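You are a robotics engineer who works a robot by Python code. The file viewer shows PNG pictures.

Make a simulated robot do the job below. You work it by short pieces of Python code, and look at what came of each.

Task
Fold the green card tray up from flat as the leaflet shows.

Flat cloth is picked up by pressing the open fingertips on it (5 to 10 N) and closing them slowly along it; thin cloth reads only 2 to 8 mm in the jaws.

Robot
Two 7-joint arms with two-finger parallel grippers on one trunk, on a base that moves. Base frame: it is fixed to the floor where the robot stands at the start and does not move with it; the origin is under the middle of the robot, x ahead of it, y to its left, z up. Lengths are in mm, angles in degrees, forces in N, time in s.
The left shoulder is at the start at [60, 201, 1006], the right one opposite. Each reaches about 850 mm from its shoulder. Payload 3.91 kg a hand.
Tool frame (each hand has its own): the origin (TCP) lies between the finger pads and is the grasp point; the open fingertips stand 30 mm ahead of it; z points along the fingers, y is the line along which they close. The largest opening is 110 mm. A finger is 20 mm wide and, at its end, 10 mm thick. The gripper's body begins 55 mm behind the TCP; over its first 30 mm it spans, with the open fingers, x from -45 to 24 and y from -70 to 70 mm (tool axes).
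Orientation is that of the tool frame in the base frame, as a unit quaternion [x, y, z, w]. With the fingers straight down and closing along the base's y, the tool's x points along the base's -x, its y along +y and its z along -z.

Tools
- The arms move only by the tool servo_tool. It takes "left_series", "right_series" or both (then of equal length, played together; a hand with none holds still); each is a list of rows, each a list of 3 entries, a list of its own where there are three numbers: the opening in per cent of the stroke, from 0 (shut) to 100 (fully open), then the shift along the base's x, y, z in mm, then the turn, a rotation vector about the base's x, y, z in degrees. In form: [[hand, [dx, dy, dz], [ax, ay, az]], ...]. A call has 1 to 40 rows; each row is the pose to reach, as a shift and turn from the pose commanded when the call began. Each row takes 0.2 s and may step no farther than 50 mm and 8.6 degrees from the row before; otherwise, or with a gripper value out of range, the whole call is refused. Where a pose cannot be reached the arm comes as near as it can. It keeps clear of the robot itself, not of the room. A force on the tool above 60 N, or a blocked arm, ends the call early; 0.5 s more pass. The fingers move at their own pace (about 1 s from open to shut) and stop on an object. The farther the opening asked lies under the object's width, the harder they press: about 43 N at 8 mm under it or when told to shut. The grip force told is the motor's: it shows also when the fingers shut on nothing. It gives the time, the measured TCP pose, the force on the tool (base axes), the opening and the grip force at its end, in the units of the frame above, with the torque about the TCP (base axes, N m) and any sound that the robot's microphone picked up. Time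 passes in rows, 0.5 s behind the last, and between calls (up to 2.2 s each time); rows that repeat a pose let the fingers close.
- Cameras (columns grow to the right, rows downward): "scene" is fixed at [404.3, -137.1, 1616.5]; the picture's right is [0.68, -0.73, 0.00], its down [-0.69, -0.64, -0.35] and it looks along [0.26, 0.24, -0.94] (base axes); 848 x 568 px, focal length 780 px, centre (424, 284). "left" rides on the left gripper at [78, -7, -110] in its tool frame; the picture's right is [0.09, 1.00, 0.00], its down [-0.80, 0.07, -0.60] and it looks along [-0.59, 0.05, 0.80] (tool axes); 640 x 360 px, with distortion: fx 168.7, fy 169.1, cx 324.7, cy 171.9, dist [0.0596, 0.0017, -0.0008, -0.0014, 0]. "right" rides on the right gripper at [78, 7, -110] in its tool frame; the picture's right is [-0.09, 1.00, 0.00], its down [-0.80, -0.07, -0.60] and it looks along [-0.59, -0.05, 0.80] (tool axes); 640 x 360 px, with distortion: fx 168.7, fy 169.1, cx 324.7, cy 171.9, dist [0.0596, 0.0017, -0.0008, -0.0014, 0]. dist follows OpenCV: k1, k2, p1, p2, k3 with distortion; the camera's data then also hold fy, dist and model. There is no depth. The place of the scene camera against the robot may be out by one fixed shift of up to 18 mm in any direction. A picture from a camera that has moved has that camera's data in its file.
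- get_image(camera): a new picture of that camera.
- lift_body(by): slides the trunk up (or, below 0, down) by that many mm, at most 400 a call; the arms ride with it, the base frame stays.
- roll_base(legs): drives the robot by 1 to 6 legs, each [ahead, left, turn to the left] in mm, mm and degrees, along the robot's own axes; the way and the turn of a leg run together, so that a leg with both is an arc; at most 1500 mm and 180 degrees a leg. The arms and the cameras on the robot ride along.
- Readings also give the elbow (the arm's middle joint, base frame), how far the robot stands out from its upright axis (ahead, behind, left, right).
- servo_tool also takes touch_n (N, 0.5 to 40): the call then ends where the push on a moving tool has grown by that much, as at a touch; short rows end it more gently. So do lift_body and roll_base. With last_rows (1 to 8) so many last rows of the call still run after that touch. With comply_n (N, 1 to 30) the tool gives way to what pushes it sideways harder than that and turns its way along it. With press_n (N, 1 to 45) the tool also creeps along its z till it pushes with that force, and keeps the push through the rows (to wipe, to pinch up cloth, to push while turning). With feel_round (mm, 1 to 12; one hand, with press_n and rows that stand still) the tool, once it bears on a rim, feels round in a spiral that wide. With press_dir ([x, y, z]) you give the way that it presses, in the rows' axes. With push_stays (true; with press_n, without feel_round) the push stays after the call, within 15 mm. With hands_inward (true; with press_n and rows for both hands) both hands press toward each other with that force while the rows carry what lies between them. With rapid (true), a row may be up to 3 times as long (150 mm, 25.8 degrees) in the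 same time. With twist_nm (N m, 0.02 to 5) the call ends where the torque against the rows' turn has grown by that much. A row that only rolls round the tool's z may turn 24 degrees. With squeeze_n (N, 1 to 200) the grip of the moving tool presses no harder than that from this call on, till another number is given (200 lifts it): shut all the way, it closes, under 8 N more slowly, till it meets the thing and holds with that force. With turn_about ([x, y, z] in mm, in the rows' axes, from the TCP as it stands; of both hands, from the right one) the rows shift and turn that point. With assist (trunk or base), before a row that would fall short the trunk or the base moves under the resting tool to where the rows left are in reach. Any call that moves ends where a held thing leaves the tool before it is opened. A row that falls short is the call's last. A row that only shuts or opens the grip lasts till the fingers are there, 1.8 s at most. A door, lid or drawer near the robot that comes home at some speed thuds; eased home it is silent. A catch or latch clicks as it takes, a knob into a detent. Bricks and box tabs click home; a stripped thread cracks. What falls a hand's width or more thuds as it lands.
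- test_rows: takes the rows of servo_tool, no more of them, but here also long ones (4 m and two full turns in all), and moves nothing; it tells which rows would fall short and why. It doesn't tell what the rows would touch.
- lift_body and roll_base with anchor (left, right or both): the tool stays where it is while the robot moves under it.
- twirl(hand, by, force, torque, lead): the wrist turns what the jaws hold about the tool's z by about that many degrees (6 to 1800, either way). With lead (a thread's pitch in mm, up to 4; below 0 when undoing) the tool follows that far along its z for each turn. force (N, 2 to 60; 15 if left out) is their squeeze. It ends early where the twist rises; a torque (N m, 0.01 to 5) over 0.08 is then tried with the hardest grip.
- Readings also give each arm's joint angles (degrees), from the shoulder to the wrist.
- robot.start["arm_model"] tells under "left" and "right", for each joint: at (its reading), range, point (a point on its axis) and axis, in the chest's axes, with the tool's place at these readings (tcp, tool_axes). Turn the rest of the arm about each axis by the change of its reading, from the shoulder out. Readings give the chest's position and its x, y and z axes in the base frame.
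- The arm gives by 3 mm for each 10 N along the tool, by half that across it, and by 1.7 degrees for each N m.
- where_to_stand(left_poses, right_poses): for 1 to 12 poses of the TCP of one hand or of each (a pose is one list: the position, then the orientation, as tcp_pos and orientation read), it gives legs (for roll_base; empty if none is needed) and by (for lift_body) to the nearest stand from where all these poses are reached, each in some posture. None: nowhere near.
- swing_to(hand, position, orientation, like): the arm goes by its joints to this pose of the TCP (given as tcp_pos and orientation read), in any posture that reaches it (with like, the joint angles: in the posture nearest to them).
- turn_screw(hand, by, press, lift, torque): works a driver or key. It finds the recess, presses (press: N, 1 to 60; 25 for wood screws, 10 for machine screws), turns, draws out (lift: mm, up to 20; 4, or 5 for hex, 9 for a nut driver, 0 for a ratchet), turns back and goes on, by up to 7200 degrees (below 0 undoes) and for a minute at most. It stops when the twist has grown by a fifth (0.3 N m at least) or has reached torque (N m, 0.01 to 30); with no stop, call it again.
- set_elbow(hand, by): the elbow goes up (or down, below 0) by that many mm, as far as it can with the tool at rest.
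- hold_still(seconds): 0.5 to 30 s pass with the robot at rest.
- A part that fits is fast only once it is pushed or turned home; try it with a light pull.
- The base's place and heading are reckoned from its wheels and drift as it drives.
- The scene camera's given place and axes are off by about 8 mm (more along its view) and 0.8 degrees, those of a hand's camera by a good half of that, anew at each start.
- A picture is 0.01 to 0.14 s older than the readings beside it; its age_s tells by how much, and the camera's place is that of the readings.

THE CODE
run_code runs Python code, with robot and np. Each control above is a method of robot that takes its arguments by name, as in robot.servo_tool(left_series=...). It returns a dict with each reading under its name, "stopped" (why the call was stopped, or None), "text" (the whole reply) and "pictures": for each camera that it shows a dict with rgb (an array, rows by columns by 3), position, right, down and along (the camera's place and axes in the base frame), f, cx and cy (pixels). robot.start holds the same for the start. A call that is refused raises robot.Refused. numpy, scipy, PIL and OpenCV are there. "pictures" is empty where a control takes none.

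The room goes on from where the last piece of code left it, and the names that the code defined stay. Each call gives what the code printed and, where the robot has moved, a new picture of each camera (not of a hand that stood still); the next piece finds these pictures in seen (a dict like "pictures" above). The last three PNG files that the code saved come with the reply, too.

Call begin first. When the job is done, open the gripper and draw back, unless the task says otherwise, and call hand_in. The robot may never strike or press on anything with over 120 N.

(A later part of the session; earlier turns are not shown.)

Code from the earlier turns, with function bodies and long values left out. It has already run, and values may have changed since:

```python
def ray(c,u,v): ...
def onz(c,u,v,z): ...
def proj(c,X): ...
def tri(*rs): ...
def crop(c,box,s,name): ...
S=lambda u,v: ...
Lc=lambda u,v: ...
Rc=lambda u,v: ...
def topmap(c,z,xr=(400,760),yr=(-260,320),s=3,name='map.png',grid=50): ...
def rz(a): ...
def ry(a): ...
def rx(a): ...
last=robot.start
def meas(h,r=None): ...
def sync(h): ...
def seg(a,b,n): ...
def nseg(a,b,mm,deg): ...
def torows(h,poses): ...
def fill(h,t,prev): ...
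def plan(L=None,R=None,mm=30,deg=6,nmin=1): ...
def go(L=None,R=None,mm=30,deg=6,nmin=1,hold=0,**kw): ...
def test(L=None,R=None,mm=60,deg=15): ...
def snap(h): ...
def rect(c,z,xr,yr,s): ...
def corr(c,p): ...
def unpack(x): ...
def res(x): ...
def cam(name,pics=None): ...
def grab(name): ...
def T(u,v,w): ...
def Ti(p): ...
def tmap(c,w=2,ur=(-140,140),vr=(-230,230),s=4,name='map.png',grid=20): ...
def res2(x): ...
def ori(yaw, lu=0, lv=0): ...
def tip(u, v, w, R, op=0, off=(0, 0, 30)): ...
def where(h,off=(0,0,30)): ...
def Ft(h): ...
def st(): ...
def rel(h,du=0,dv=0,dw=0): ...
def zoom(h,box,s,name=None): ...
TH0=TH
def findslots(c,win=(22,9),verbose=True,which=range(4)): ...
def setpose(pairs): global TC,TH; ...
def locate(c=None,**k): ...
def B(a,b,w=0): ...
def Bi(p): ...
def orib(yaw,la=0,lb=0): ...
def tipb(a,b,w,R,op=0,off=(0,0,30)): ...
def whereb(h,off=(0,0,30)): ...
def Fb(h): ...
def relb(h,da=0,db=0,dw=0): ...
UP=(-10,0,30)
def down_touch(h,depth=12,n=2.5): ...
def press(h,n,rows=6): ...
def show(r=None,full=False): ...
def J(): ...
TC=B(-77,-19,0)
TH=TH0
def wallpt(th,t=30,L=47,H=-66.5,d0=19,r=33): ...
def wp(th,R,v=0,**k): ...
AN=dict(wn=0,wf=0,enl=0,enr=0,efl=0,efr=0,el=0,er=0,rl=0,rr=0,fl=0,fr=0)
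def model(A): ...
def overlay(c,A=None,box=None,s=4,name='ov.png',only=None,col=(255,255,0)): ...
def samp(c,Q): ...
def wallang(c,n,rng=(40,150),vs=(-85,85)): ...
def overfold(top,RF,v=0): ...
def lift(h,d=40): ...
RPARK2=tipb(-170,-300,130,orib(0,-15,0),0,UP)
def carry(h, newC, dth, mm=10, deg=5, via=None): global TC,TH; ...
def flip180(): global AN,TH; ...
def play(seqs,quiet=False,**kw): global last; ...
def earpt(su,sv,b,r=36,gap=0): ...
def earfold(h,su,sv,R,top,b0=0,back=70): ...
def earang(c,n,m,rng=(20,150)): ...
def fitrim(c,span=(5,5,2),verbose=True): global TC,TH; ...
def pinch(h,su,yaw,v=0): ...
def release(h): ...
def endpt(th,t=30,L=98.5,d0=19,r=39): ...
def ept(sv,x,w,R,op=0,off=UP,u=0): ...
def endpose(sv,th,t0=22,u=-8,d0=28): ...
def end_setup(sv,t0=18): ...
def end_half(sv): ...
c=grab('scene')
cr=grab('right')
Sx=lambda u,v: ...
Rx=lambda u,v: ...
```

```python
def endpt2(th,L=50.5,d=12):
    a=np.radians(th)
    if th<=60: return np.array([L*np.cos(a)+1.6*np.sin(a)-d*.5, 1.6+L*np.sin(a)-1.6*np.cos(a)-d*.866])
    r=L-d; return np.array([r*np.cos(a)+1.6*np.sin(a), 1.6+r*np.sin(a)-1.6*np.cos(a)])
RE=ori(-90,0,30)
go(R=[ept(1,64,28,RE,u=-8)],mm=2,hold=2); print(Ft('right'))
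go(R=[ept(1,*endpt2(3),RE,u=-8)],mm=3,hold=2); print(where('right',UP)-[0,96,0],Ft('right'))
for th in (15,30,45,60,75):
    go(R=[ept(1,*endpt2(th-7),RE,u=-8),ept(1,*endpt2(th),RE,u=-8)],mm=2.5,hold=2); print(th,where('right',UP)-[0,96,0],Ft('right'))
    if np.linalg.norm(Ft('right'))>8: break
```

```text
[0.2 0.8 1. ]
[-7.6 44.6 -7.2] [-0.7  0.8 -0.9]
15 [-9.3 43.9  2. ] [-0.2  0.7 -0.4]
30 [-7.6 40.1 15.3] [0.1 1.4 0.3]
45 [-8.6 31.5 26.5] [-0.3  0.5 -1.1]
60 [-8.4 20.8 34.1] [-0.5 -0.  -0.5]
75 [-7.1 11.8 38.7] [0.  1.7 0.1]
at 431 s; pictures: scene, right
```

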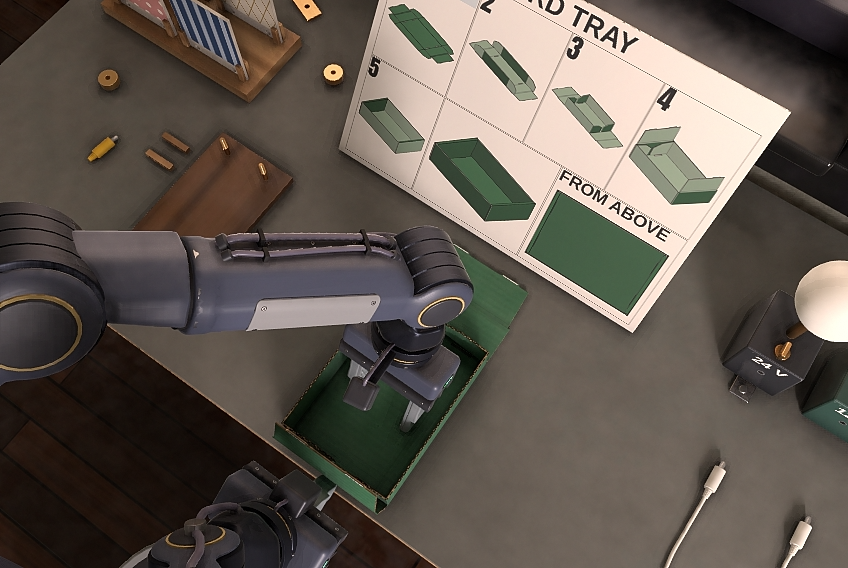

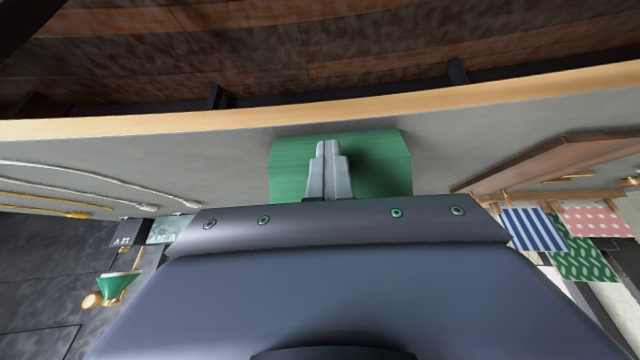

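```python
for th in (83,88,92,95,98,101):
    go(R=[ept(1,*endpt2(th),RE,u=-8)],mm=1.5,hold=3); print(th,where('right',UP)-[0,96,0],Ft('right'))
    if np.linalg.norm(Ft('right'))>4: break
overlay(grab('left'),dict(el=90,rl=10,fl=10),box=(140,0,520,200),s=4,name='a.png')
overlay(grab('scene'),dict(el=90,rl=10,fl=10),box=(220,370,440,540),s=6,name='c.png')
```

```text
83 [-8.6  6.6 40.1] [ 0.   1.7 -0.5]
88 [-8.   2.  38.9] [ 0.3  0.7 -0.7]
92 [-8.5  0.1 39.1] [0.5 1.3 0.8]
95 [-6.9 -0.3 39.9] [ 0.6  2.8 -0.9]
98 [-6.9 -0.5 40.1] [-0.1  4.9  0.7]
at 438 s; pictures: scene, right, a.png, c.png
```

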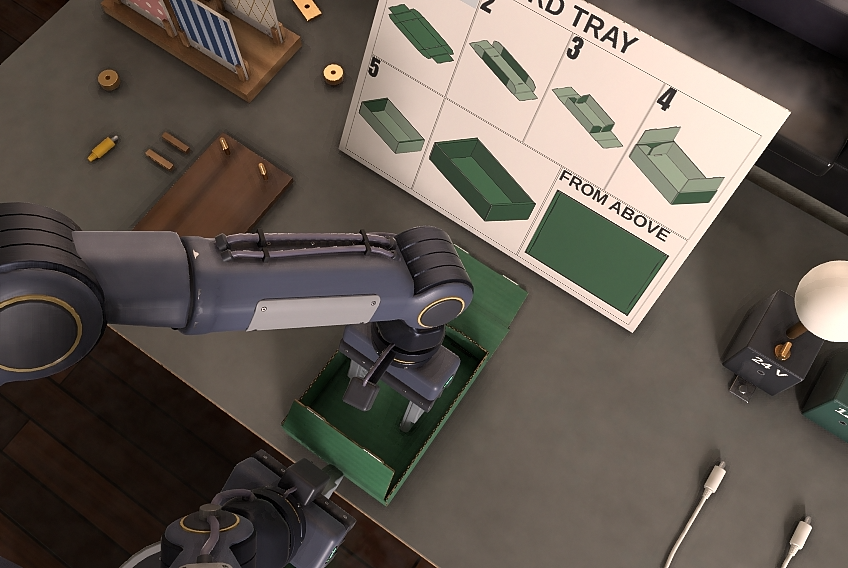

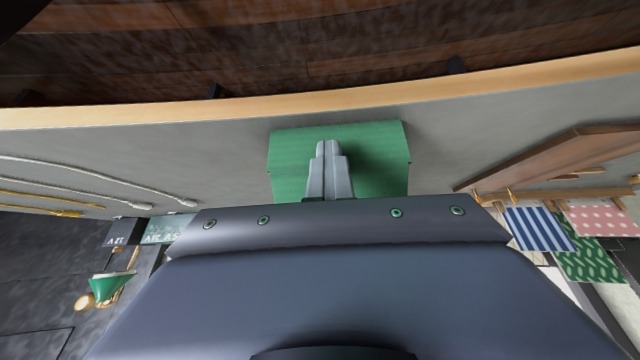

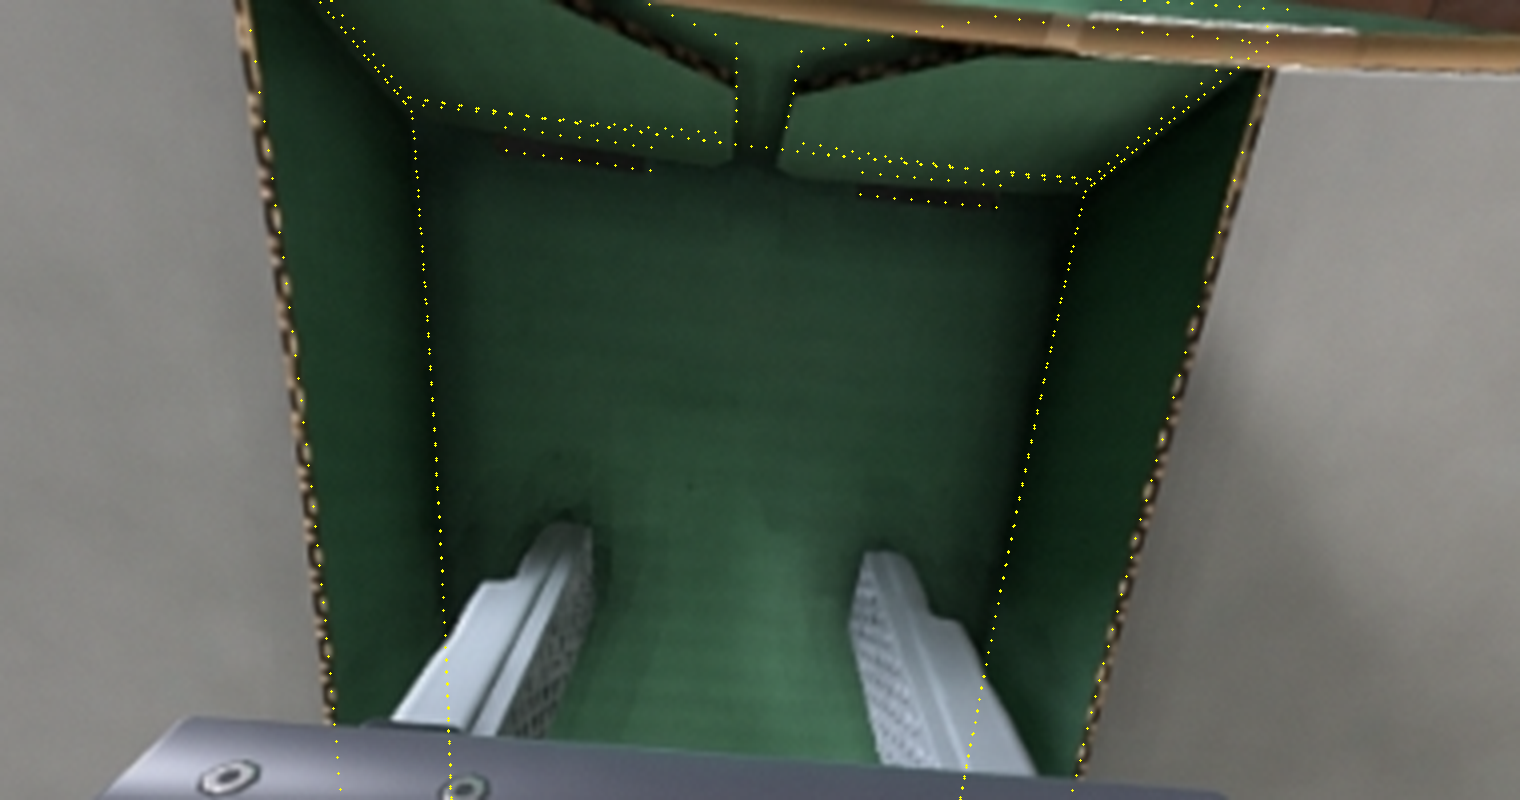

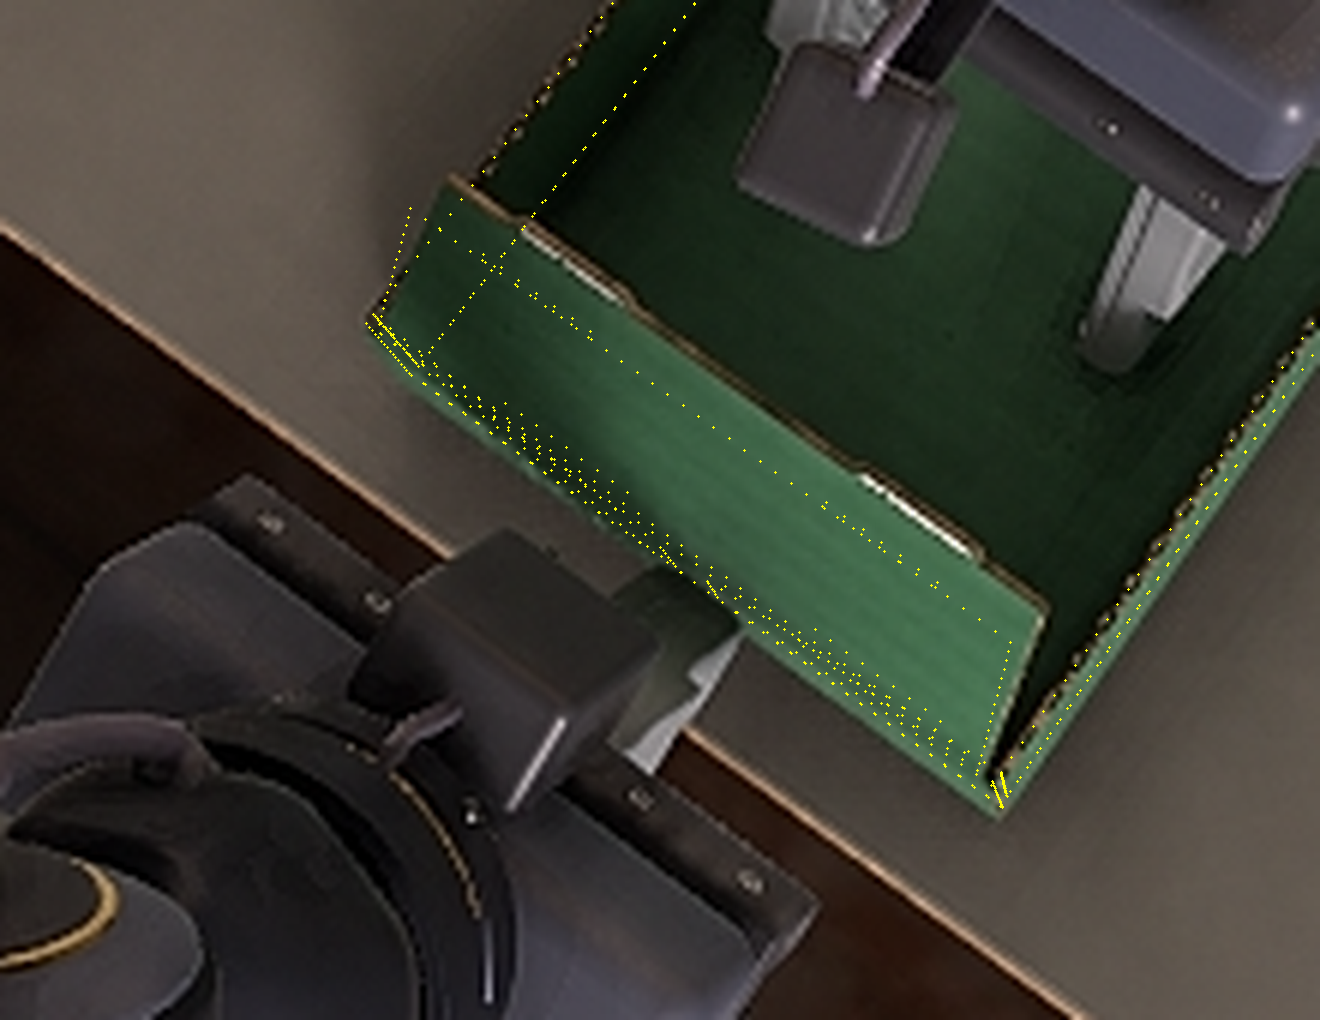

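```python
go(R=[ept(1,*endpt2(t),RE,u=-8) for t in (85,72,60)]+[ept(1,45,25,RE,u=-8),ept(1,62,30,RE,u=-8)],mm=3,hold=2)
c=grab('scene'); cr=grab('right')
overlay(c,dict(el=58,rl=14,fl=14),box=(220,380,440,568),s=6,name='c.png',only=['el','rl','fl'])
overlay(cr,dict(el=58,rl=14,fl=14),box=(220,110,460,215),s=6,name='b.png',only=['el','rl','fl'])
```

```text
at 443 s; pictures: scene, right, c.png, b.png
```

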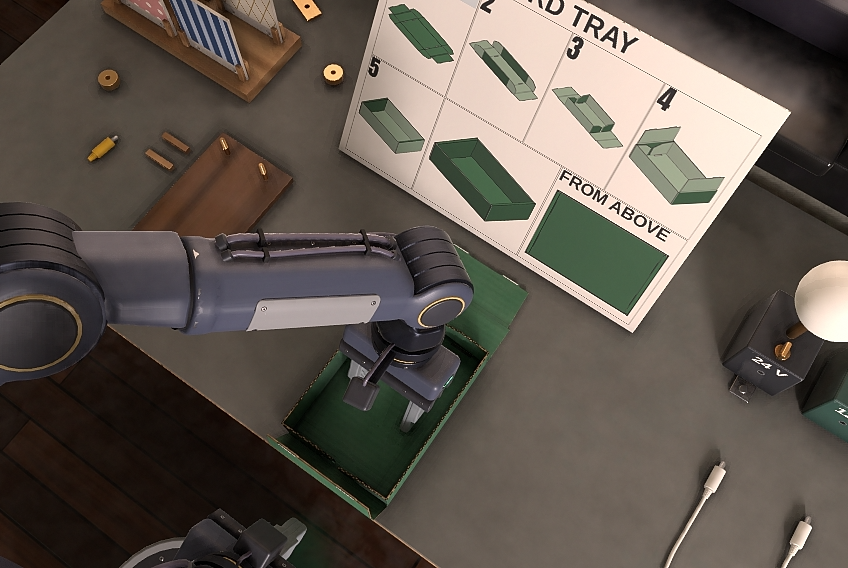

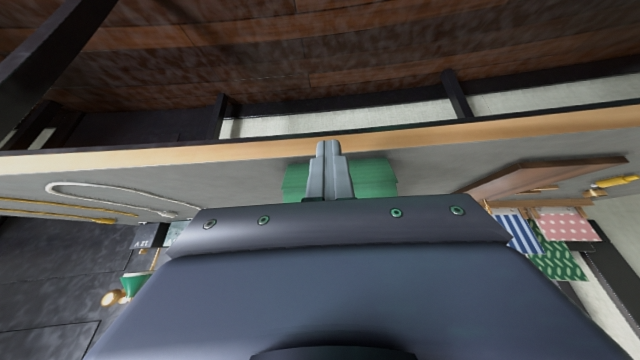

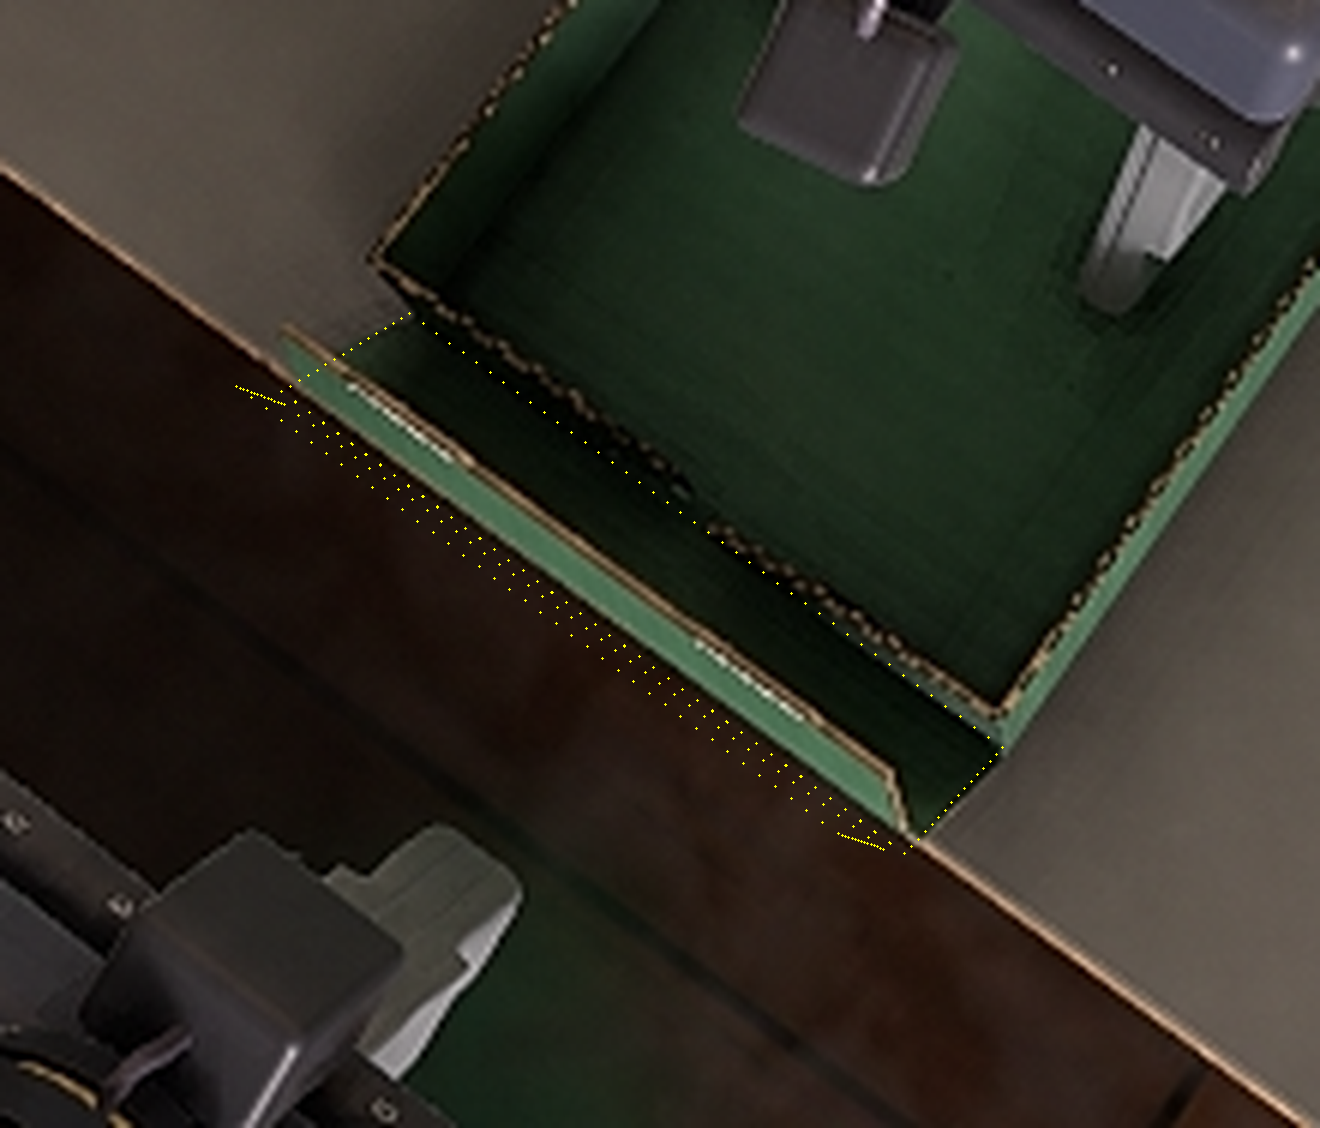

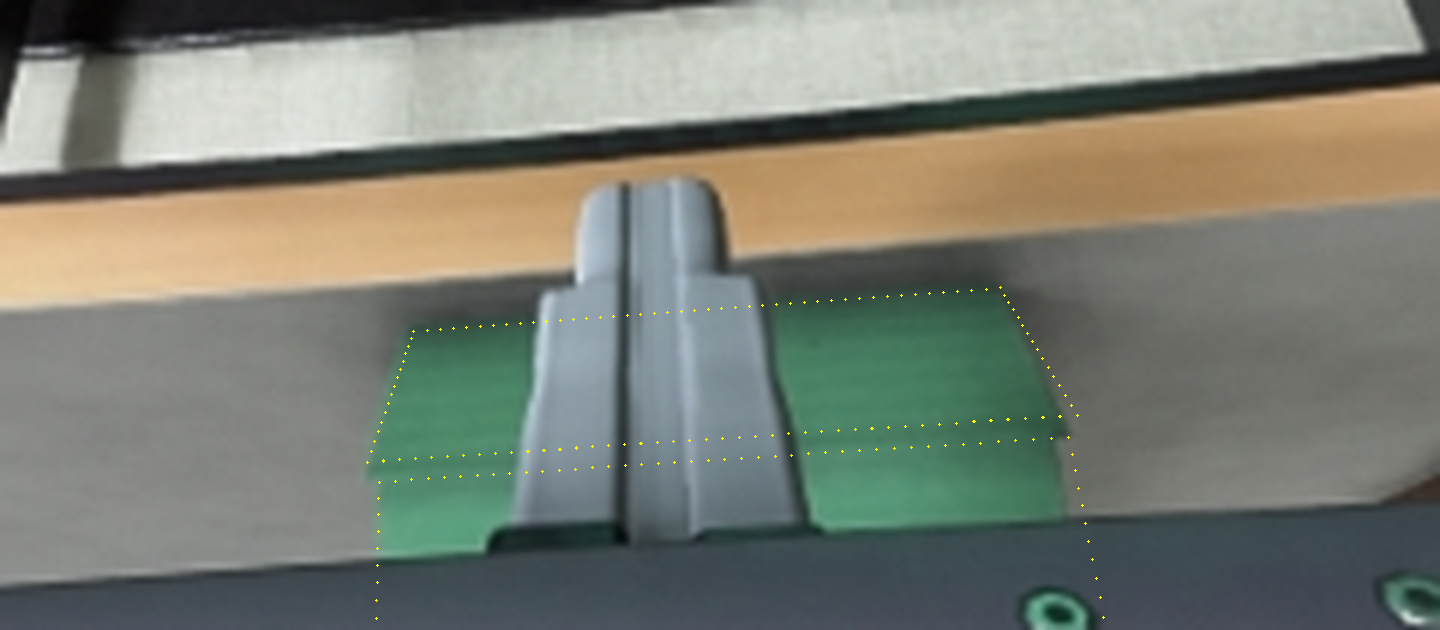

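```python
AN.update(el=63,rl=17,fl=17)
go(R=[ept(1,70,70,ori(-90,0,22),u=-60),RPARK2])
lift('left',95)
go(L=tipb(-60,140,140,orib(0),30))
c=grab('scene'); fitrim(c)
g=tip(-67.5,0,20,ori(-90),30)
r=test(L=[tip(-67.5,0,120,ori(-90),30),g]+[(TC+rz(-a)@(g[0]-TC),rz(-a)@g[1],0) for a in (45,90,135,180)])
if 'every row' in r['text']:
    go(L=tip(-67.5,0,120,ori(-90),30))
    pinch('left',-1,-90)
    carry('left',B(-44,-15),TH0-90-TH)
    release('left'); J()
    go(L=[tipb(-44,80,140,orib(-135),30),tipb(-50,110,140,orib(-70),30),tipb(-60,140,140,orib(0),60)])
    c=grab('scene'); fitrim(c); overlay(c,s=3,name='c.png')
```

```text
fit 0.0 1.5 -0.0 score 16.5 13.1 centre [-44.5 -16.    0. ] 89.8
every row is in reach
pinch 1.5 [-0.9 -0.4  2.1]
carried None 1.5 [-0.1  0.   1.5]
JL [   8.   52.   40.   84.  -53.   71. -124.] JR [ 15.  13.   8. 116. -29.  37.   3.]
fit -1.5 -5.0 -0.2 score 15.8 13.9 centre [-49.  -13.5   0. ] -90.2
at 478 s; pictures: scene, right, left, c.png
```

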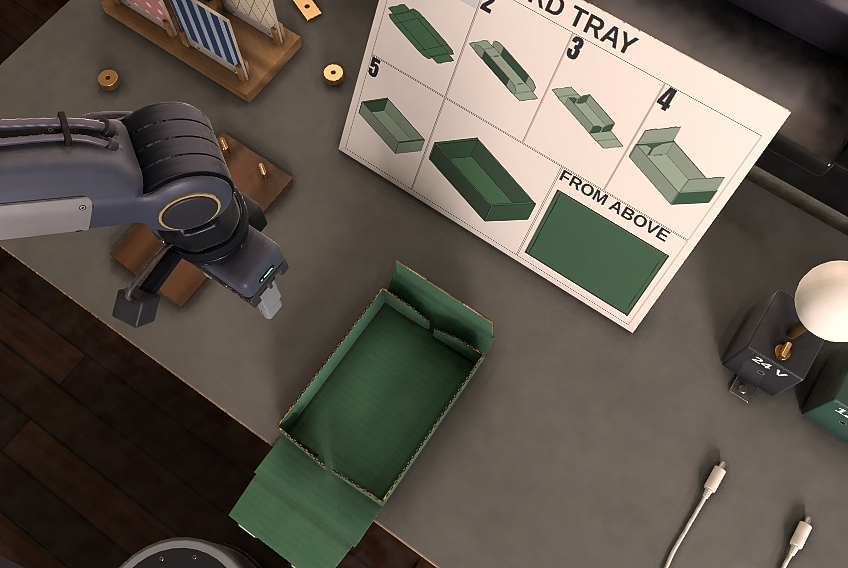

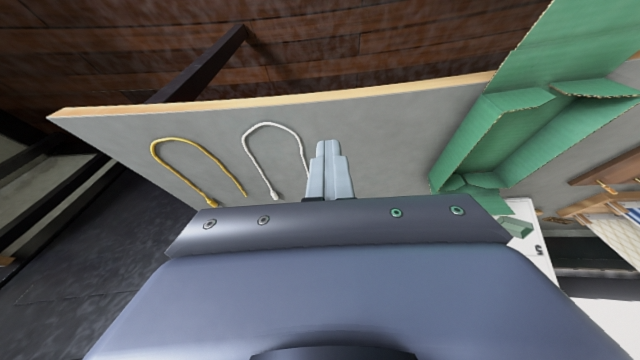

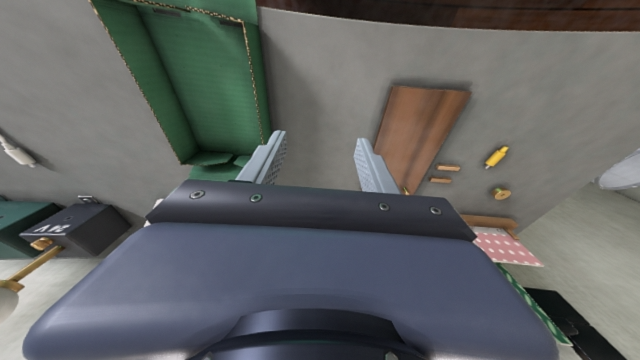

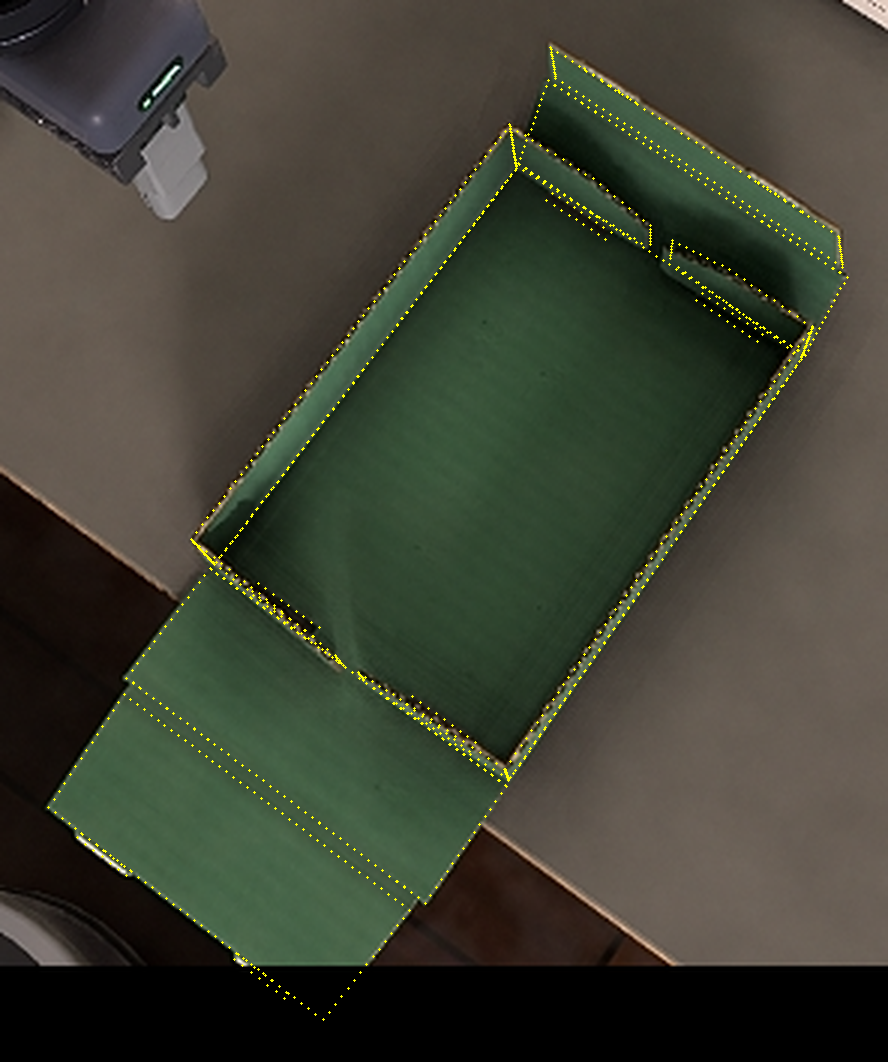

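```python
sv=-1
def flappose(sv,f):
    t=18+12*np.clip((f-8)/35,0,1); e=np.radians(.22*f); ff=np.radians(f); tt=np.radians(t); d=28-4*f/58
    edge=np.array([50*np.cos(e)+48.5*np.cos(ff),.8+50*np.sin(e)+48.5*np.sin(ff)])
    return ept(sv,*(edge-d*np.array([np.sin(tt),np.cos(tt)])),ori(-90*sv,0,t*sv),u=-8*sv)
if end_setup(sv):
    for f in (0,12,24,36,48,58):
        go(R=[flappose(sv,max(f-6,0)),flappose(sv,f)],mm=3,hold=2); print(f,where('right',UP)-[0,96*sv,0],Ft('right'))
        if np.linalg.norm(Ft('right'))>6: break
```

```text
every row is in reach
  stopped: stopped in row 8 (left hand): the force on the tool changed by as much
left press [-1.5  1.9 16. ]
0 [  7.8 -90.5 -26.1] [ 0.4  0.  -0.3]
12 [  7.3 -89.4 -11.6] [ 0.2 -1.8 -0.5]
24 [  8.3 -83.9   0.7] [ 1.1 -3.5  0.2]
36 [  6.6 -76.5  14.4] [ 0.3 -1.4 -0.7]
48 [  6.9 -69.5  24.5] [ 0.5 -0.9 -0.7]
58 [  8.8 -63.5  31.9] [ 1.3 -2.   0.9]
at 499 s; pictures: scene, right, left
```

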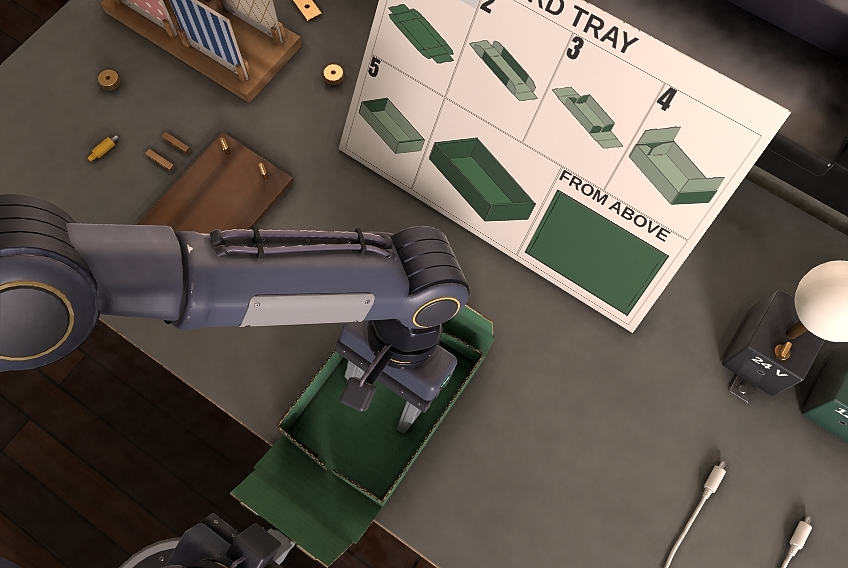

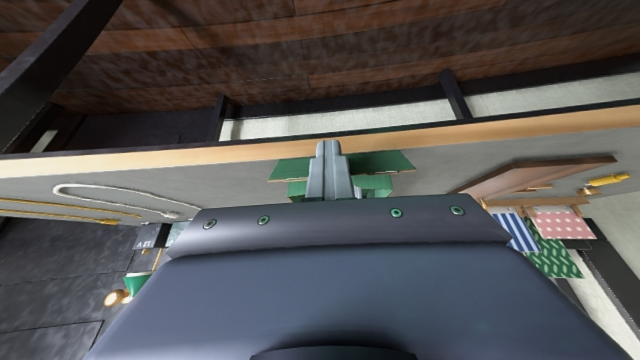

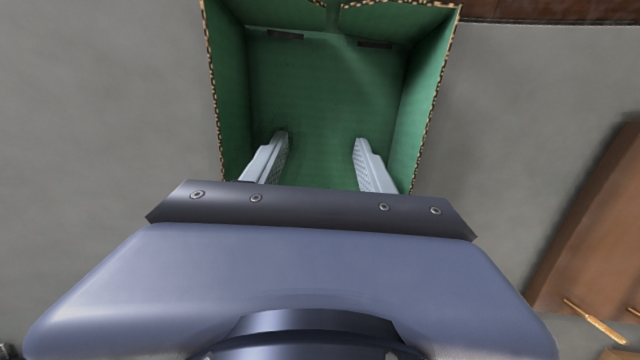

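```python
RE=ori(-90*sv,0,30*sv); uu=-8*sv
ok=True
for q in [(58,20),(51,6),tuple(endpt2(3))]:
    go(R=[ept(sv,*q,RE,u=uu)],mm=3,hold=2); print(where('right',UP)-[0,96*sv,0],Ft('right'))
    if np.linalg.norm(Ft('right'))>6: ok=False;break
if ok:
  for th in (15,30,45,60,75,85,90,93,96,99):
    go(R=([ept(sv,*endpt2(th-7),RE,u=uu)] if th<80 else [])+[ept(sv,*endpt2(th),RE,u=uu)],mm=2.5,hold=2); print(th,where('right',UP)-[0,96*sv,0],Ft('right'))
    if np.linalg.norm(Ft('right'))>(6 if th<80 else 3.5): break
```

```text
[  8.7 -60.1  20.2] [-0.8 -4.8  0.8]
[  8.6 -55.    7.3] [  1.1 -10.1   5.2]
at 503 s; pictures: scene, right
```

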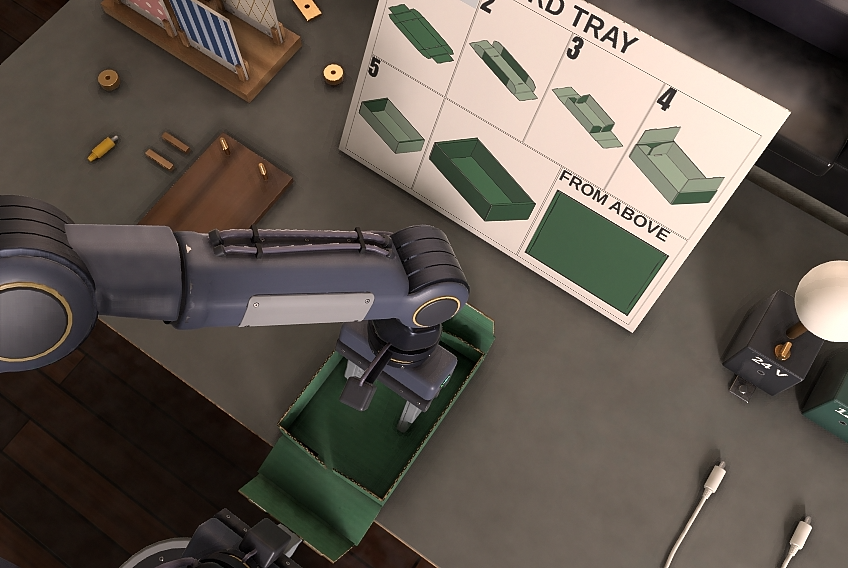

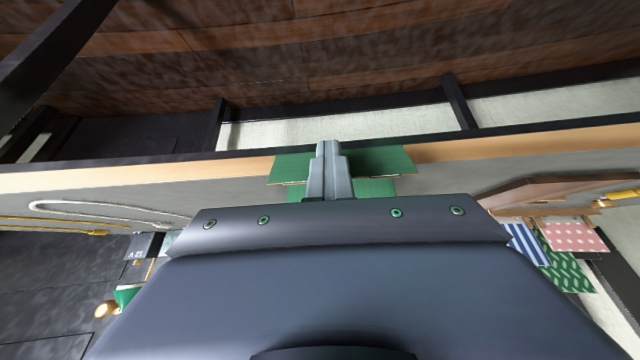

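```python
R42=ori(-90*sv,0,42*sv)
r=test(R=[ept(sv,60,19,RE,u=uu),ept(sv,57,19,R42,u=uu),ept(sv,43,-7,R42,u=uu)])
go(R=[ept(sv,61,19,RE,u=uu)],mm=2.5,hold=2); print(where('right',UP)-[0,96*sv,0],Ft('right'))
if 'every row' in r['text']:
    go(R=[ept(sv,57,19,R42,u=uu)],mm=2.5,deg=2,hold=2); print(where('right',UP)-[0,96*sv,0],Ft('right'))
    for q in [(55,13),(53,7),(50,1),(44,-6)]:
        go(R=[ept(sv,*q,R42,u=uu)],mm=2,hold=2); print(where('right',UP)-[0,96*sv,0],Ft('right'))
        if np.linalg.norm(Ft('right'))>6: break
```

```text
every row is in reach
[  9.  -60.1  20.2] [ 0.1  0.4 -0.3]
[  7.1 -58.7  18.3] [ 0.5 -2.5 -0.3]
[  7.6 -59.   14.6] [-0.7 -6.5  4.4]
at 508 s; pictures: scene, right
```

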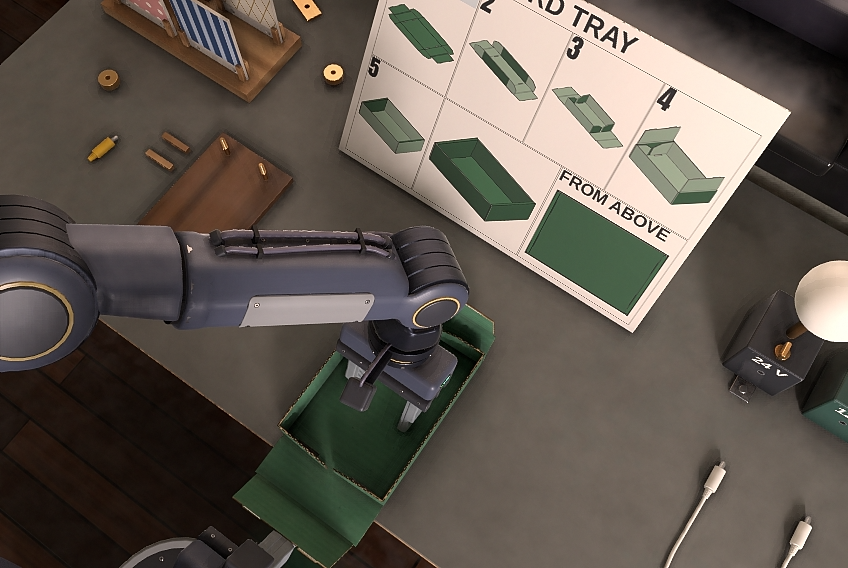

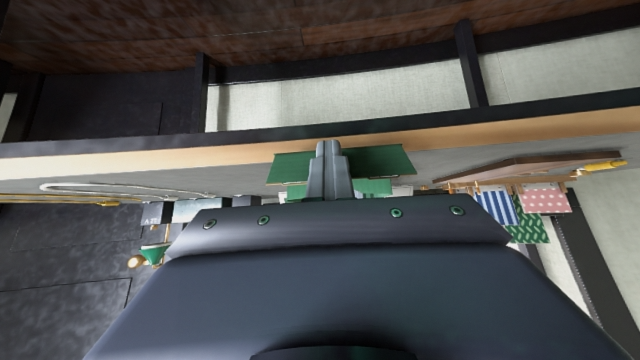

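```python
c=grab('scene'); cr=grab('right'); pR,RR=meas('right')
go(R=[ept(sv,60,19,R42,u=uu)],mm=2,hold=2); print(Ft('right'))
crop(c,(220,400,440,568),7,'c.png'); crop(cr,(220,110,460,215),7,'b.png')
```

```text
[ 0.1 -0.5 -0.1]
at 509 s; pictures: scene, right, c.png, b.png
```

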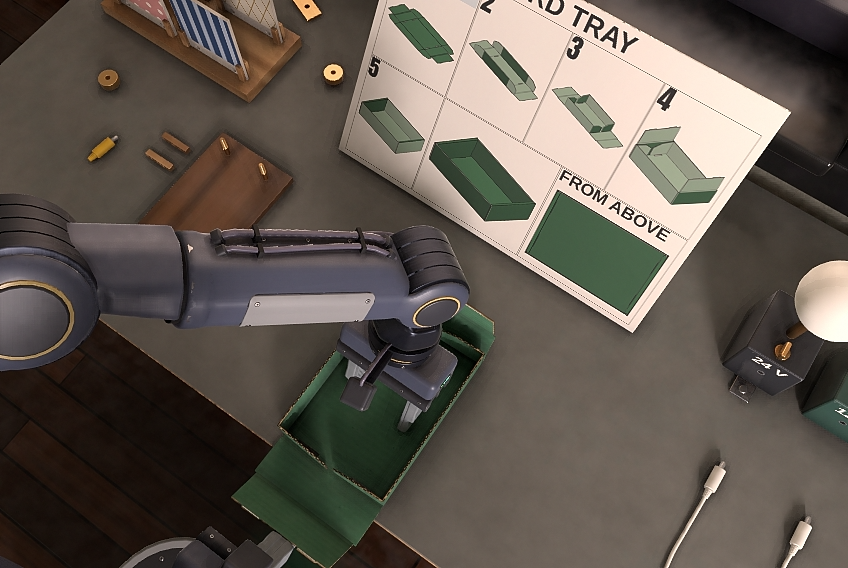

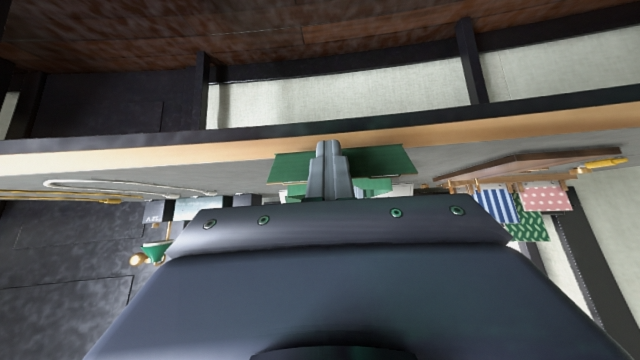

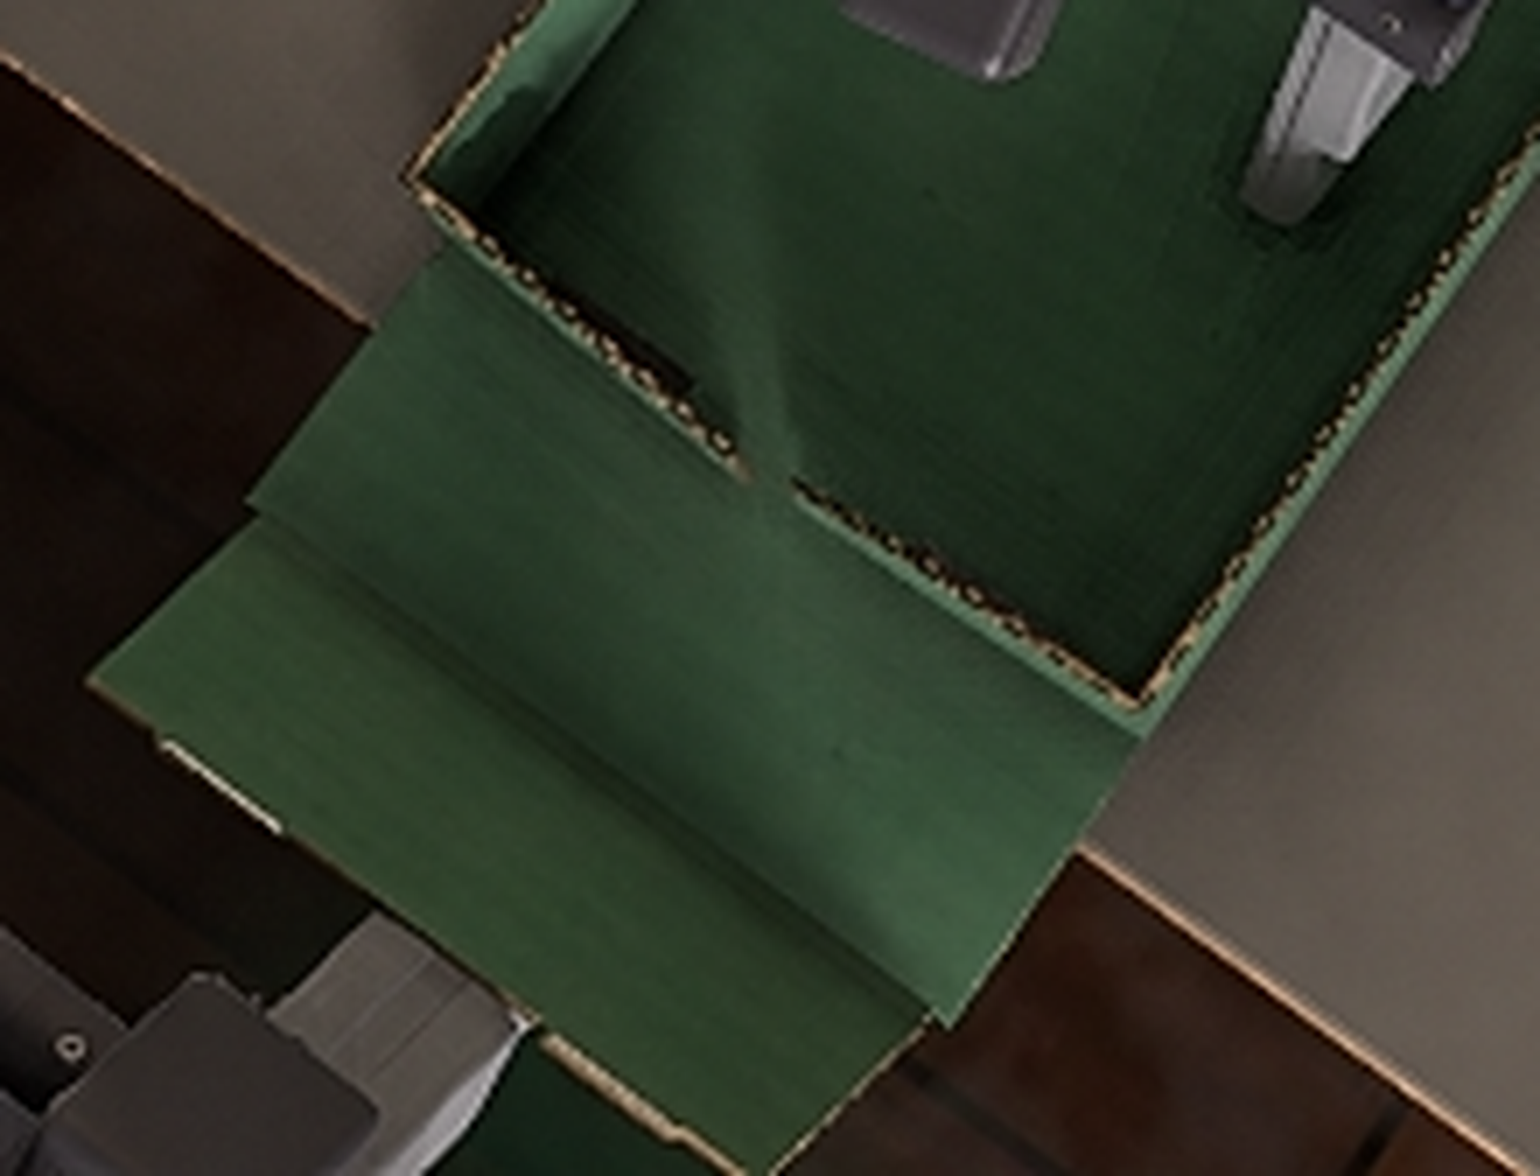

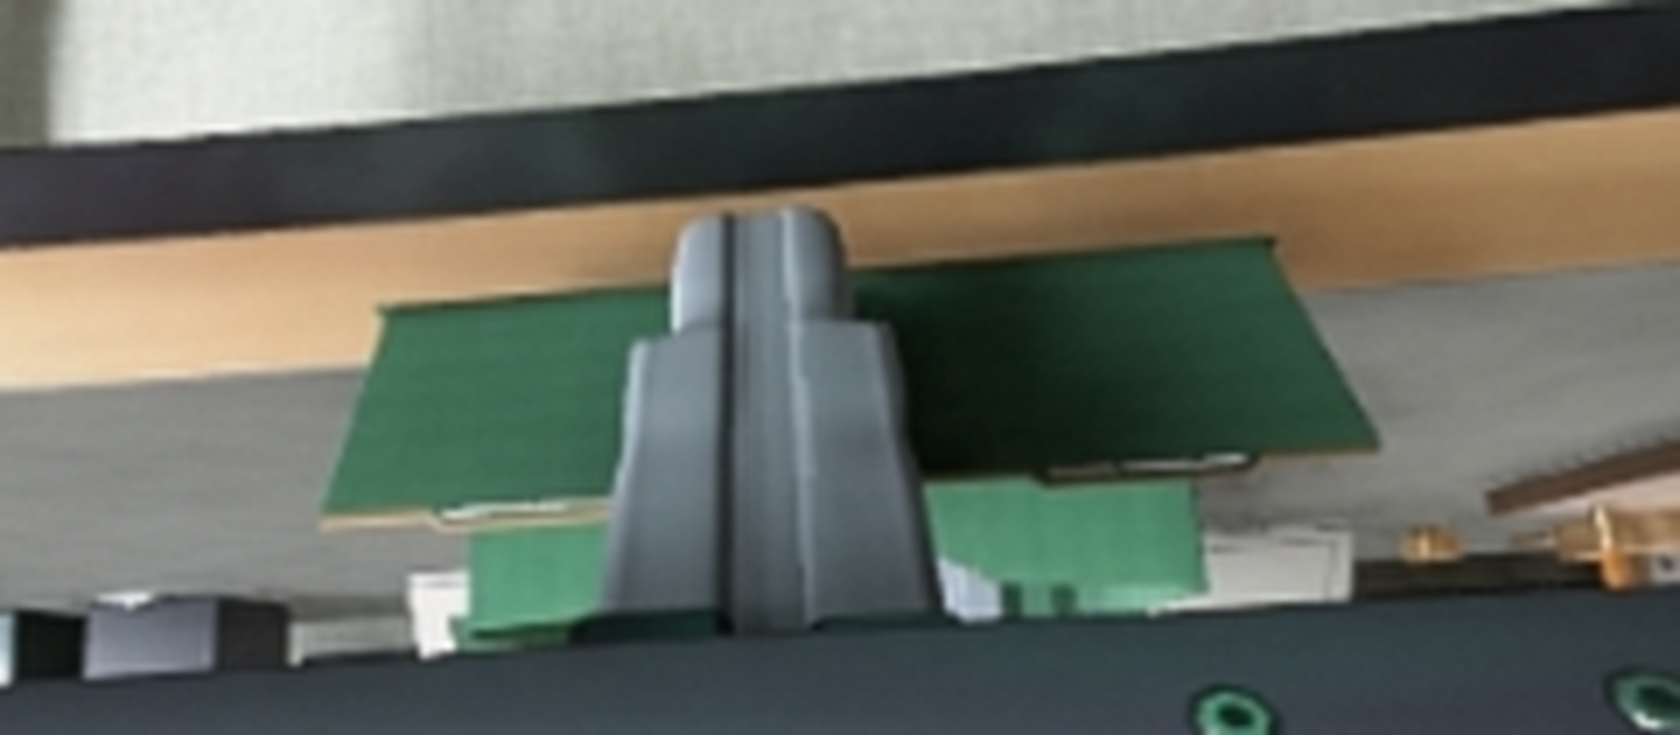

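```python
pol=lambda r,a:(r*np.cos(np.radians(a)),r*np.sin(np.radians(a)))
ok=True
for r_,a in [(63,26),(62.5,36),(62,48),(60,60),(53,60),(46,59),(40,60)]:
    go(R=[ept(sv,*pol(r_,a),R42,u=uu)],mm=2.5,hold=2); print(r_,a,where('right',UP)-[0,96*sv,0],Ft('right'))
    if np.linalg.norm(Ft('right'))>5: ok=False;break
if ok:
  for th in (68,76,85,90,93,96,99):
    go(R=[ept(sv,*endpt2(th),R42,u=uu)],mm=2.5,hold=2); print(th,where('right',UP)-[0,96*sv,0],Ft('right'))
    if np.linalg.norm(Ft('right'))>3.5: break
```

```text
63 26 [  8.2 -56.8  27.3] [-0.2 -0.2  0. ]
62.5 36 [  7.1 -52.2  36.8] [ 0.1 -0.4  0. ]
62 48 [  9.  -41.8  46.9] [-0.2 -1.1  0.3]
60 60 [  8.1 -31.4  51.2] [-0.6 -2.8  1.9]
53 60 [  7.9 -27.4  46.7] [-1.  -2.4  2. ]
46 59 [  9.  -24.6  39.3] [-1.4 -3.7  2.6]
40 60 [  7.8 -24.6  35.8] [  0.3 -10.6   6.2]
at 519 s; pictures: scene, right
```

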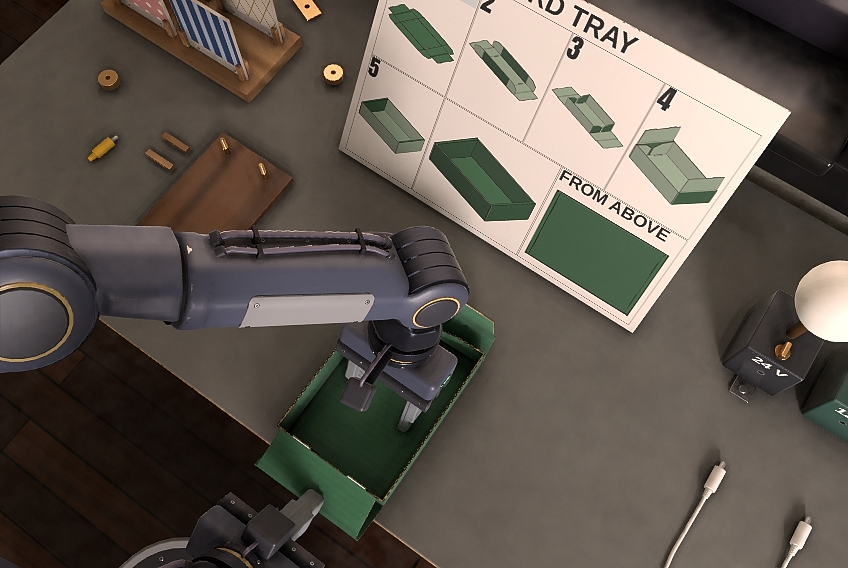

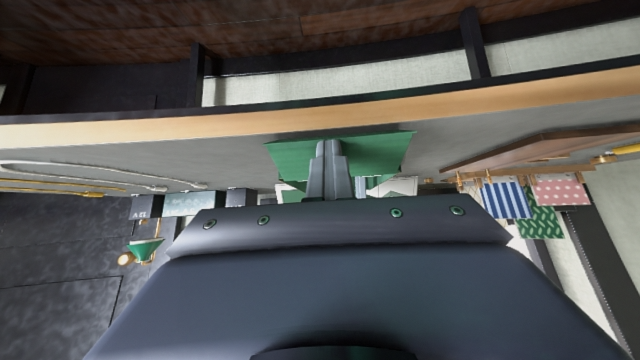

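```python
go(R=[ept(sv,32,42,R42,u=uu),ept(sv,48,42,R42,u=uu),ept(sv,68,30,RE,u=uu)],mm=3,deg=2,hold=2); print(Ft('right'))
c=grab('scene'); cr=grab('right'); fitrim(c)
crop(c,(220,400,440,568),7,'c.png'); crop(cr,(220,110,460,215),7,'b.png')
```

```text
[ 0.6  0.6 -0.3]
fit 0.0 1.0 0.2 score 14.6 9.7 centre [-48.  -13.5   0. ] -90.0
at 523 s; pictures: scene, right, c.png, b.png
```

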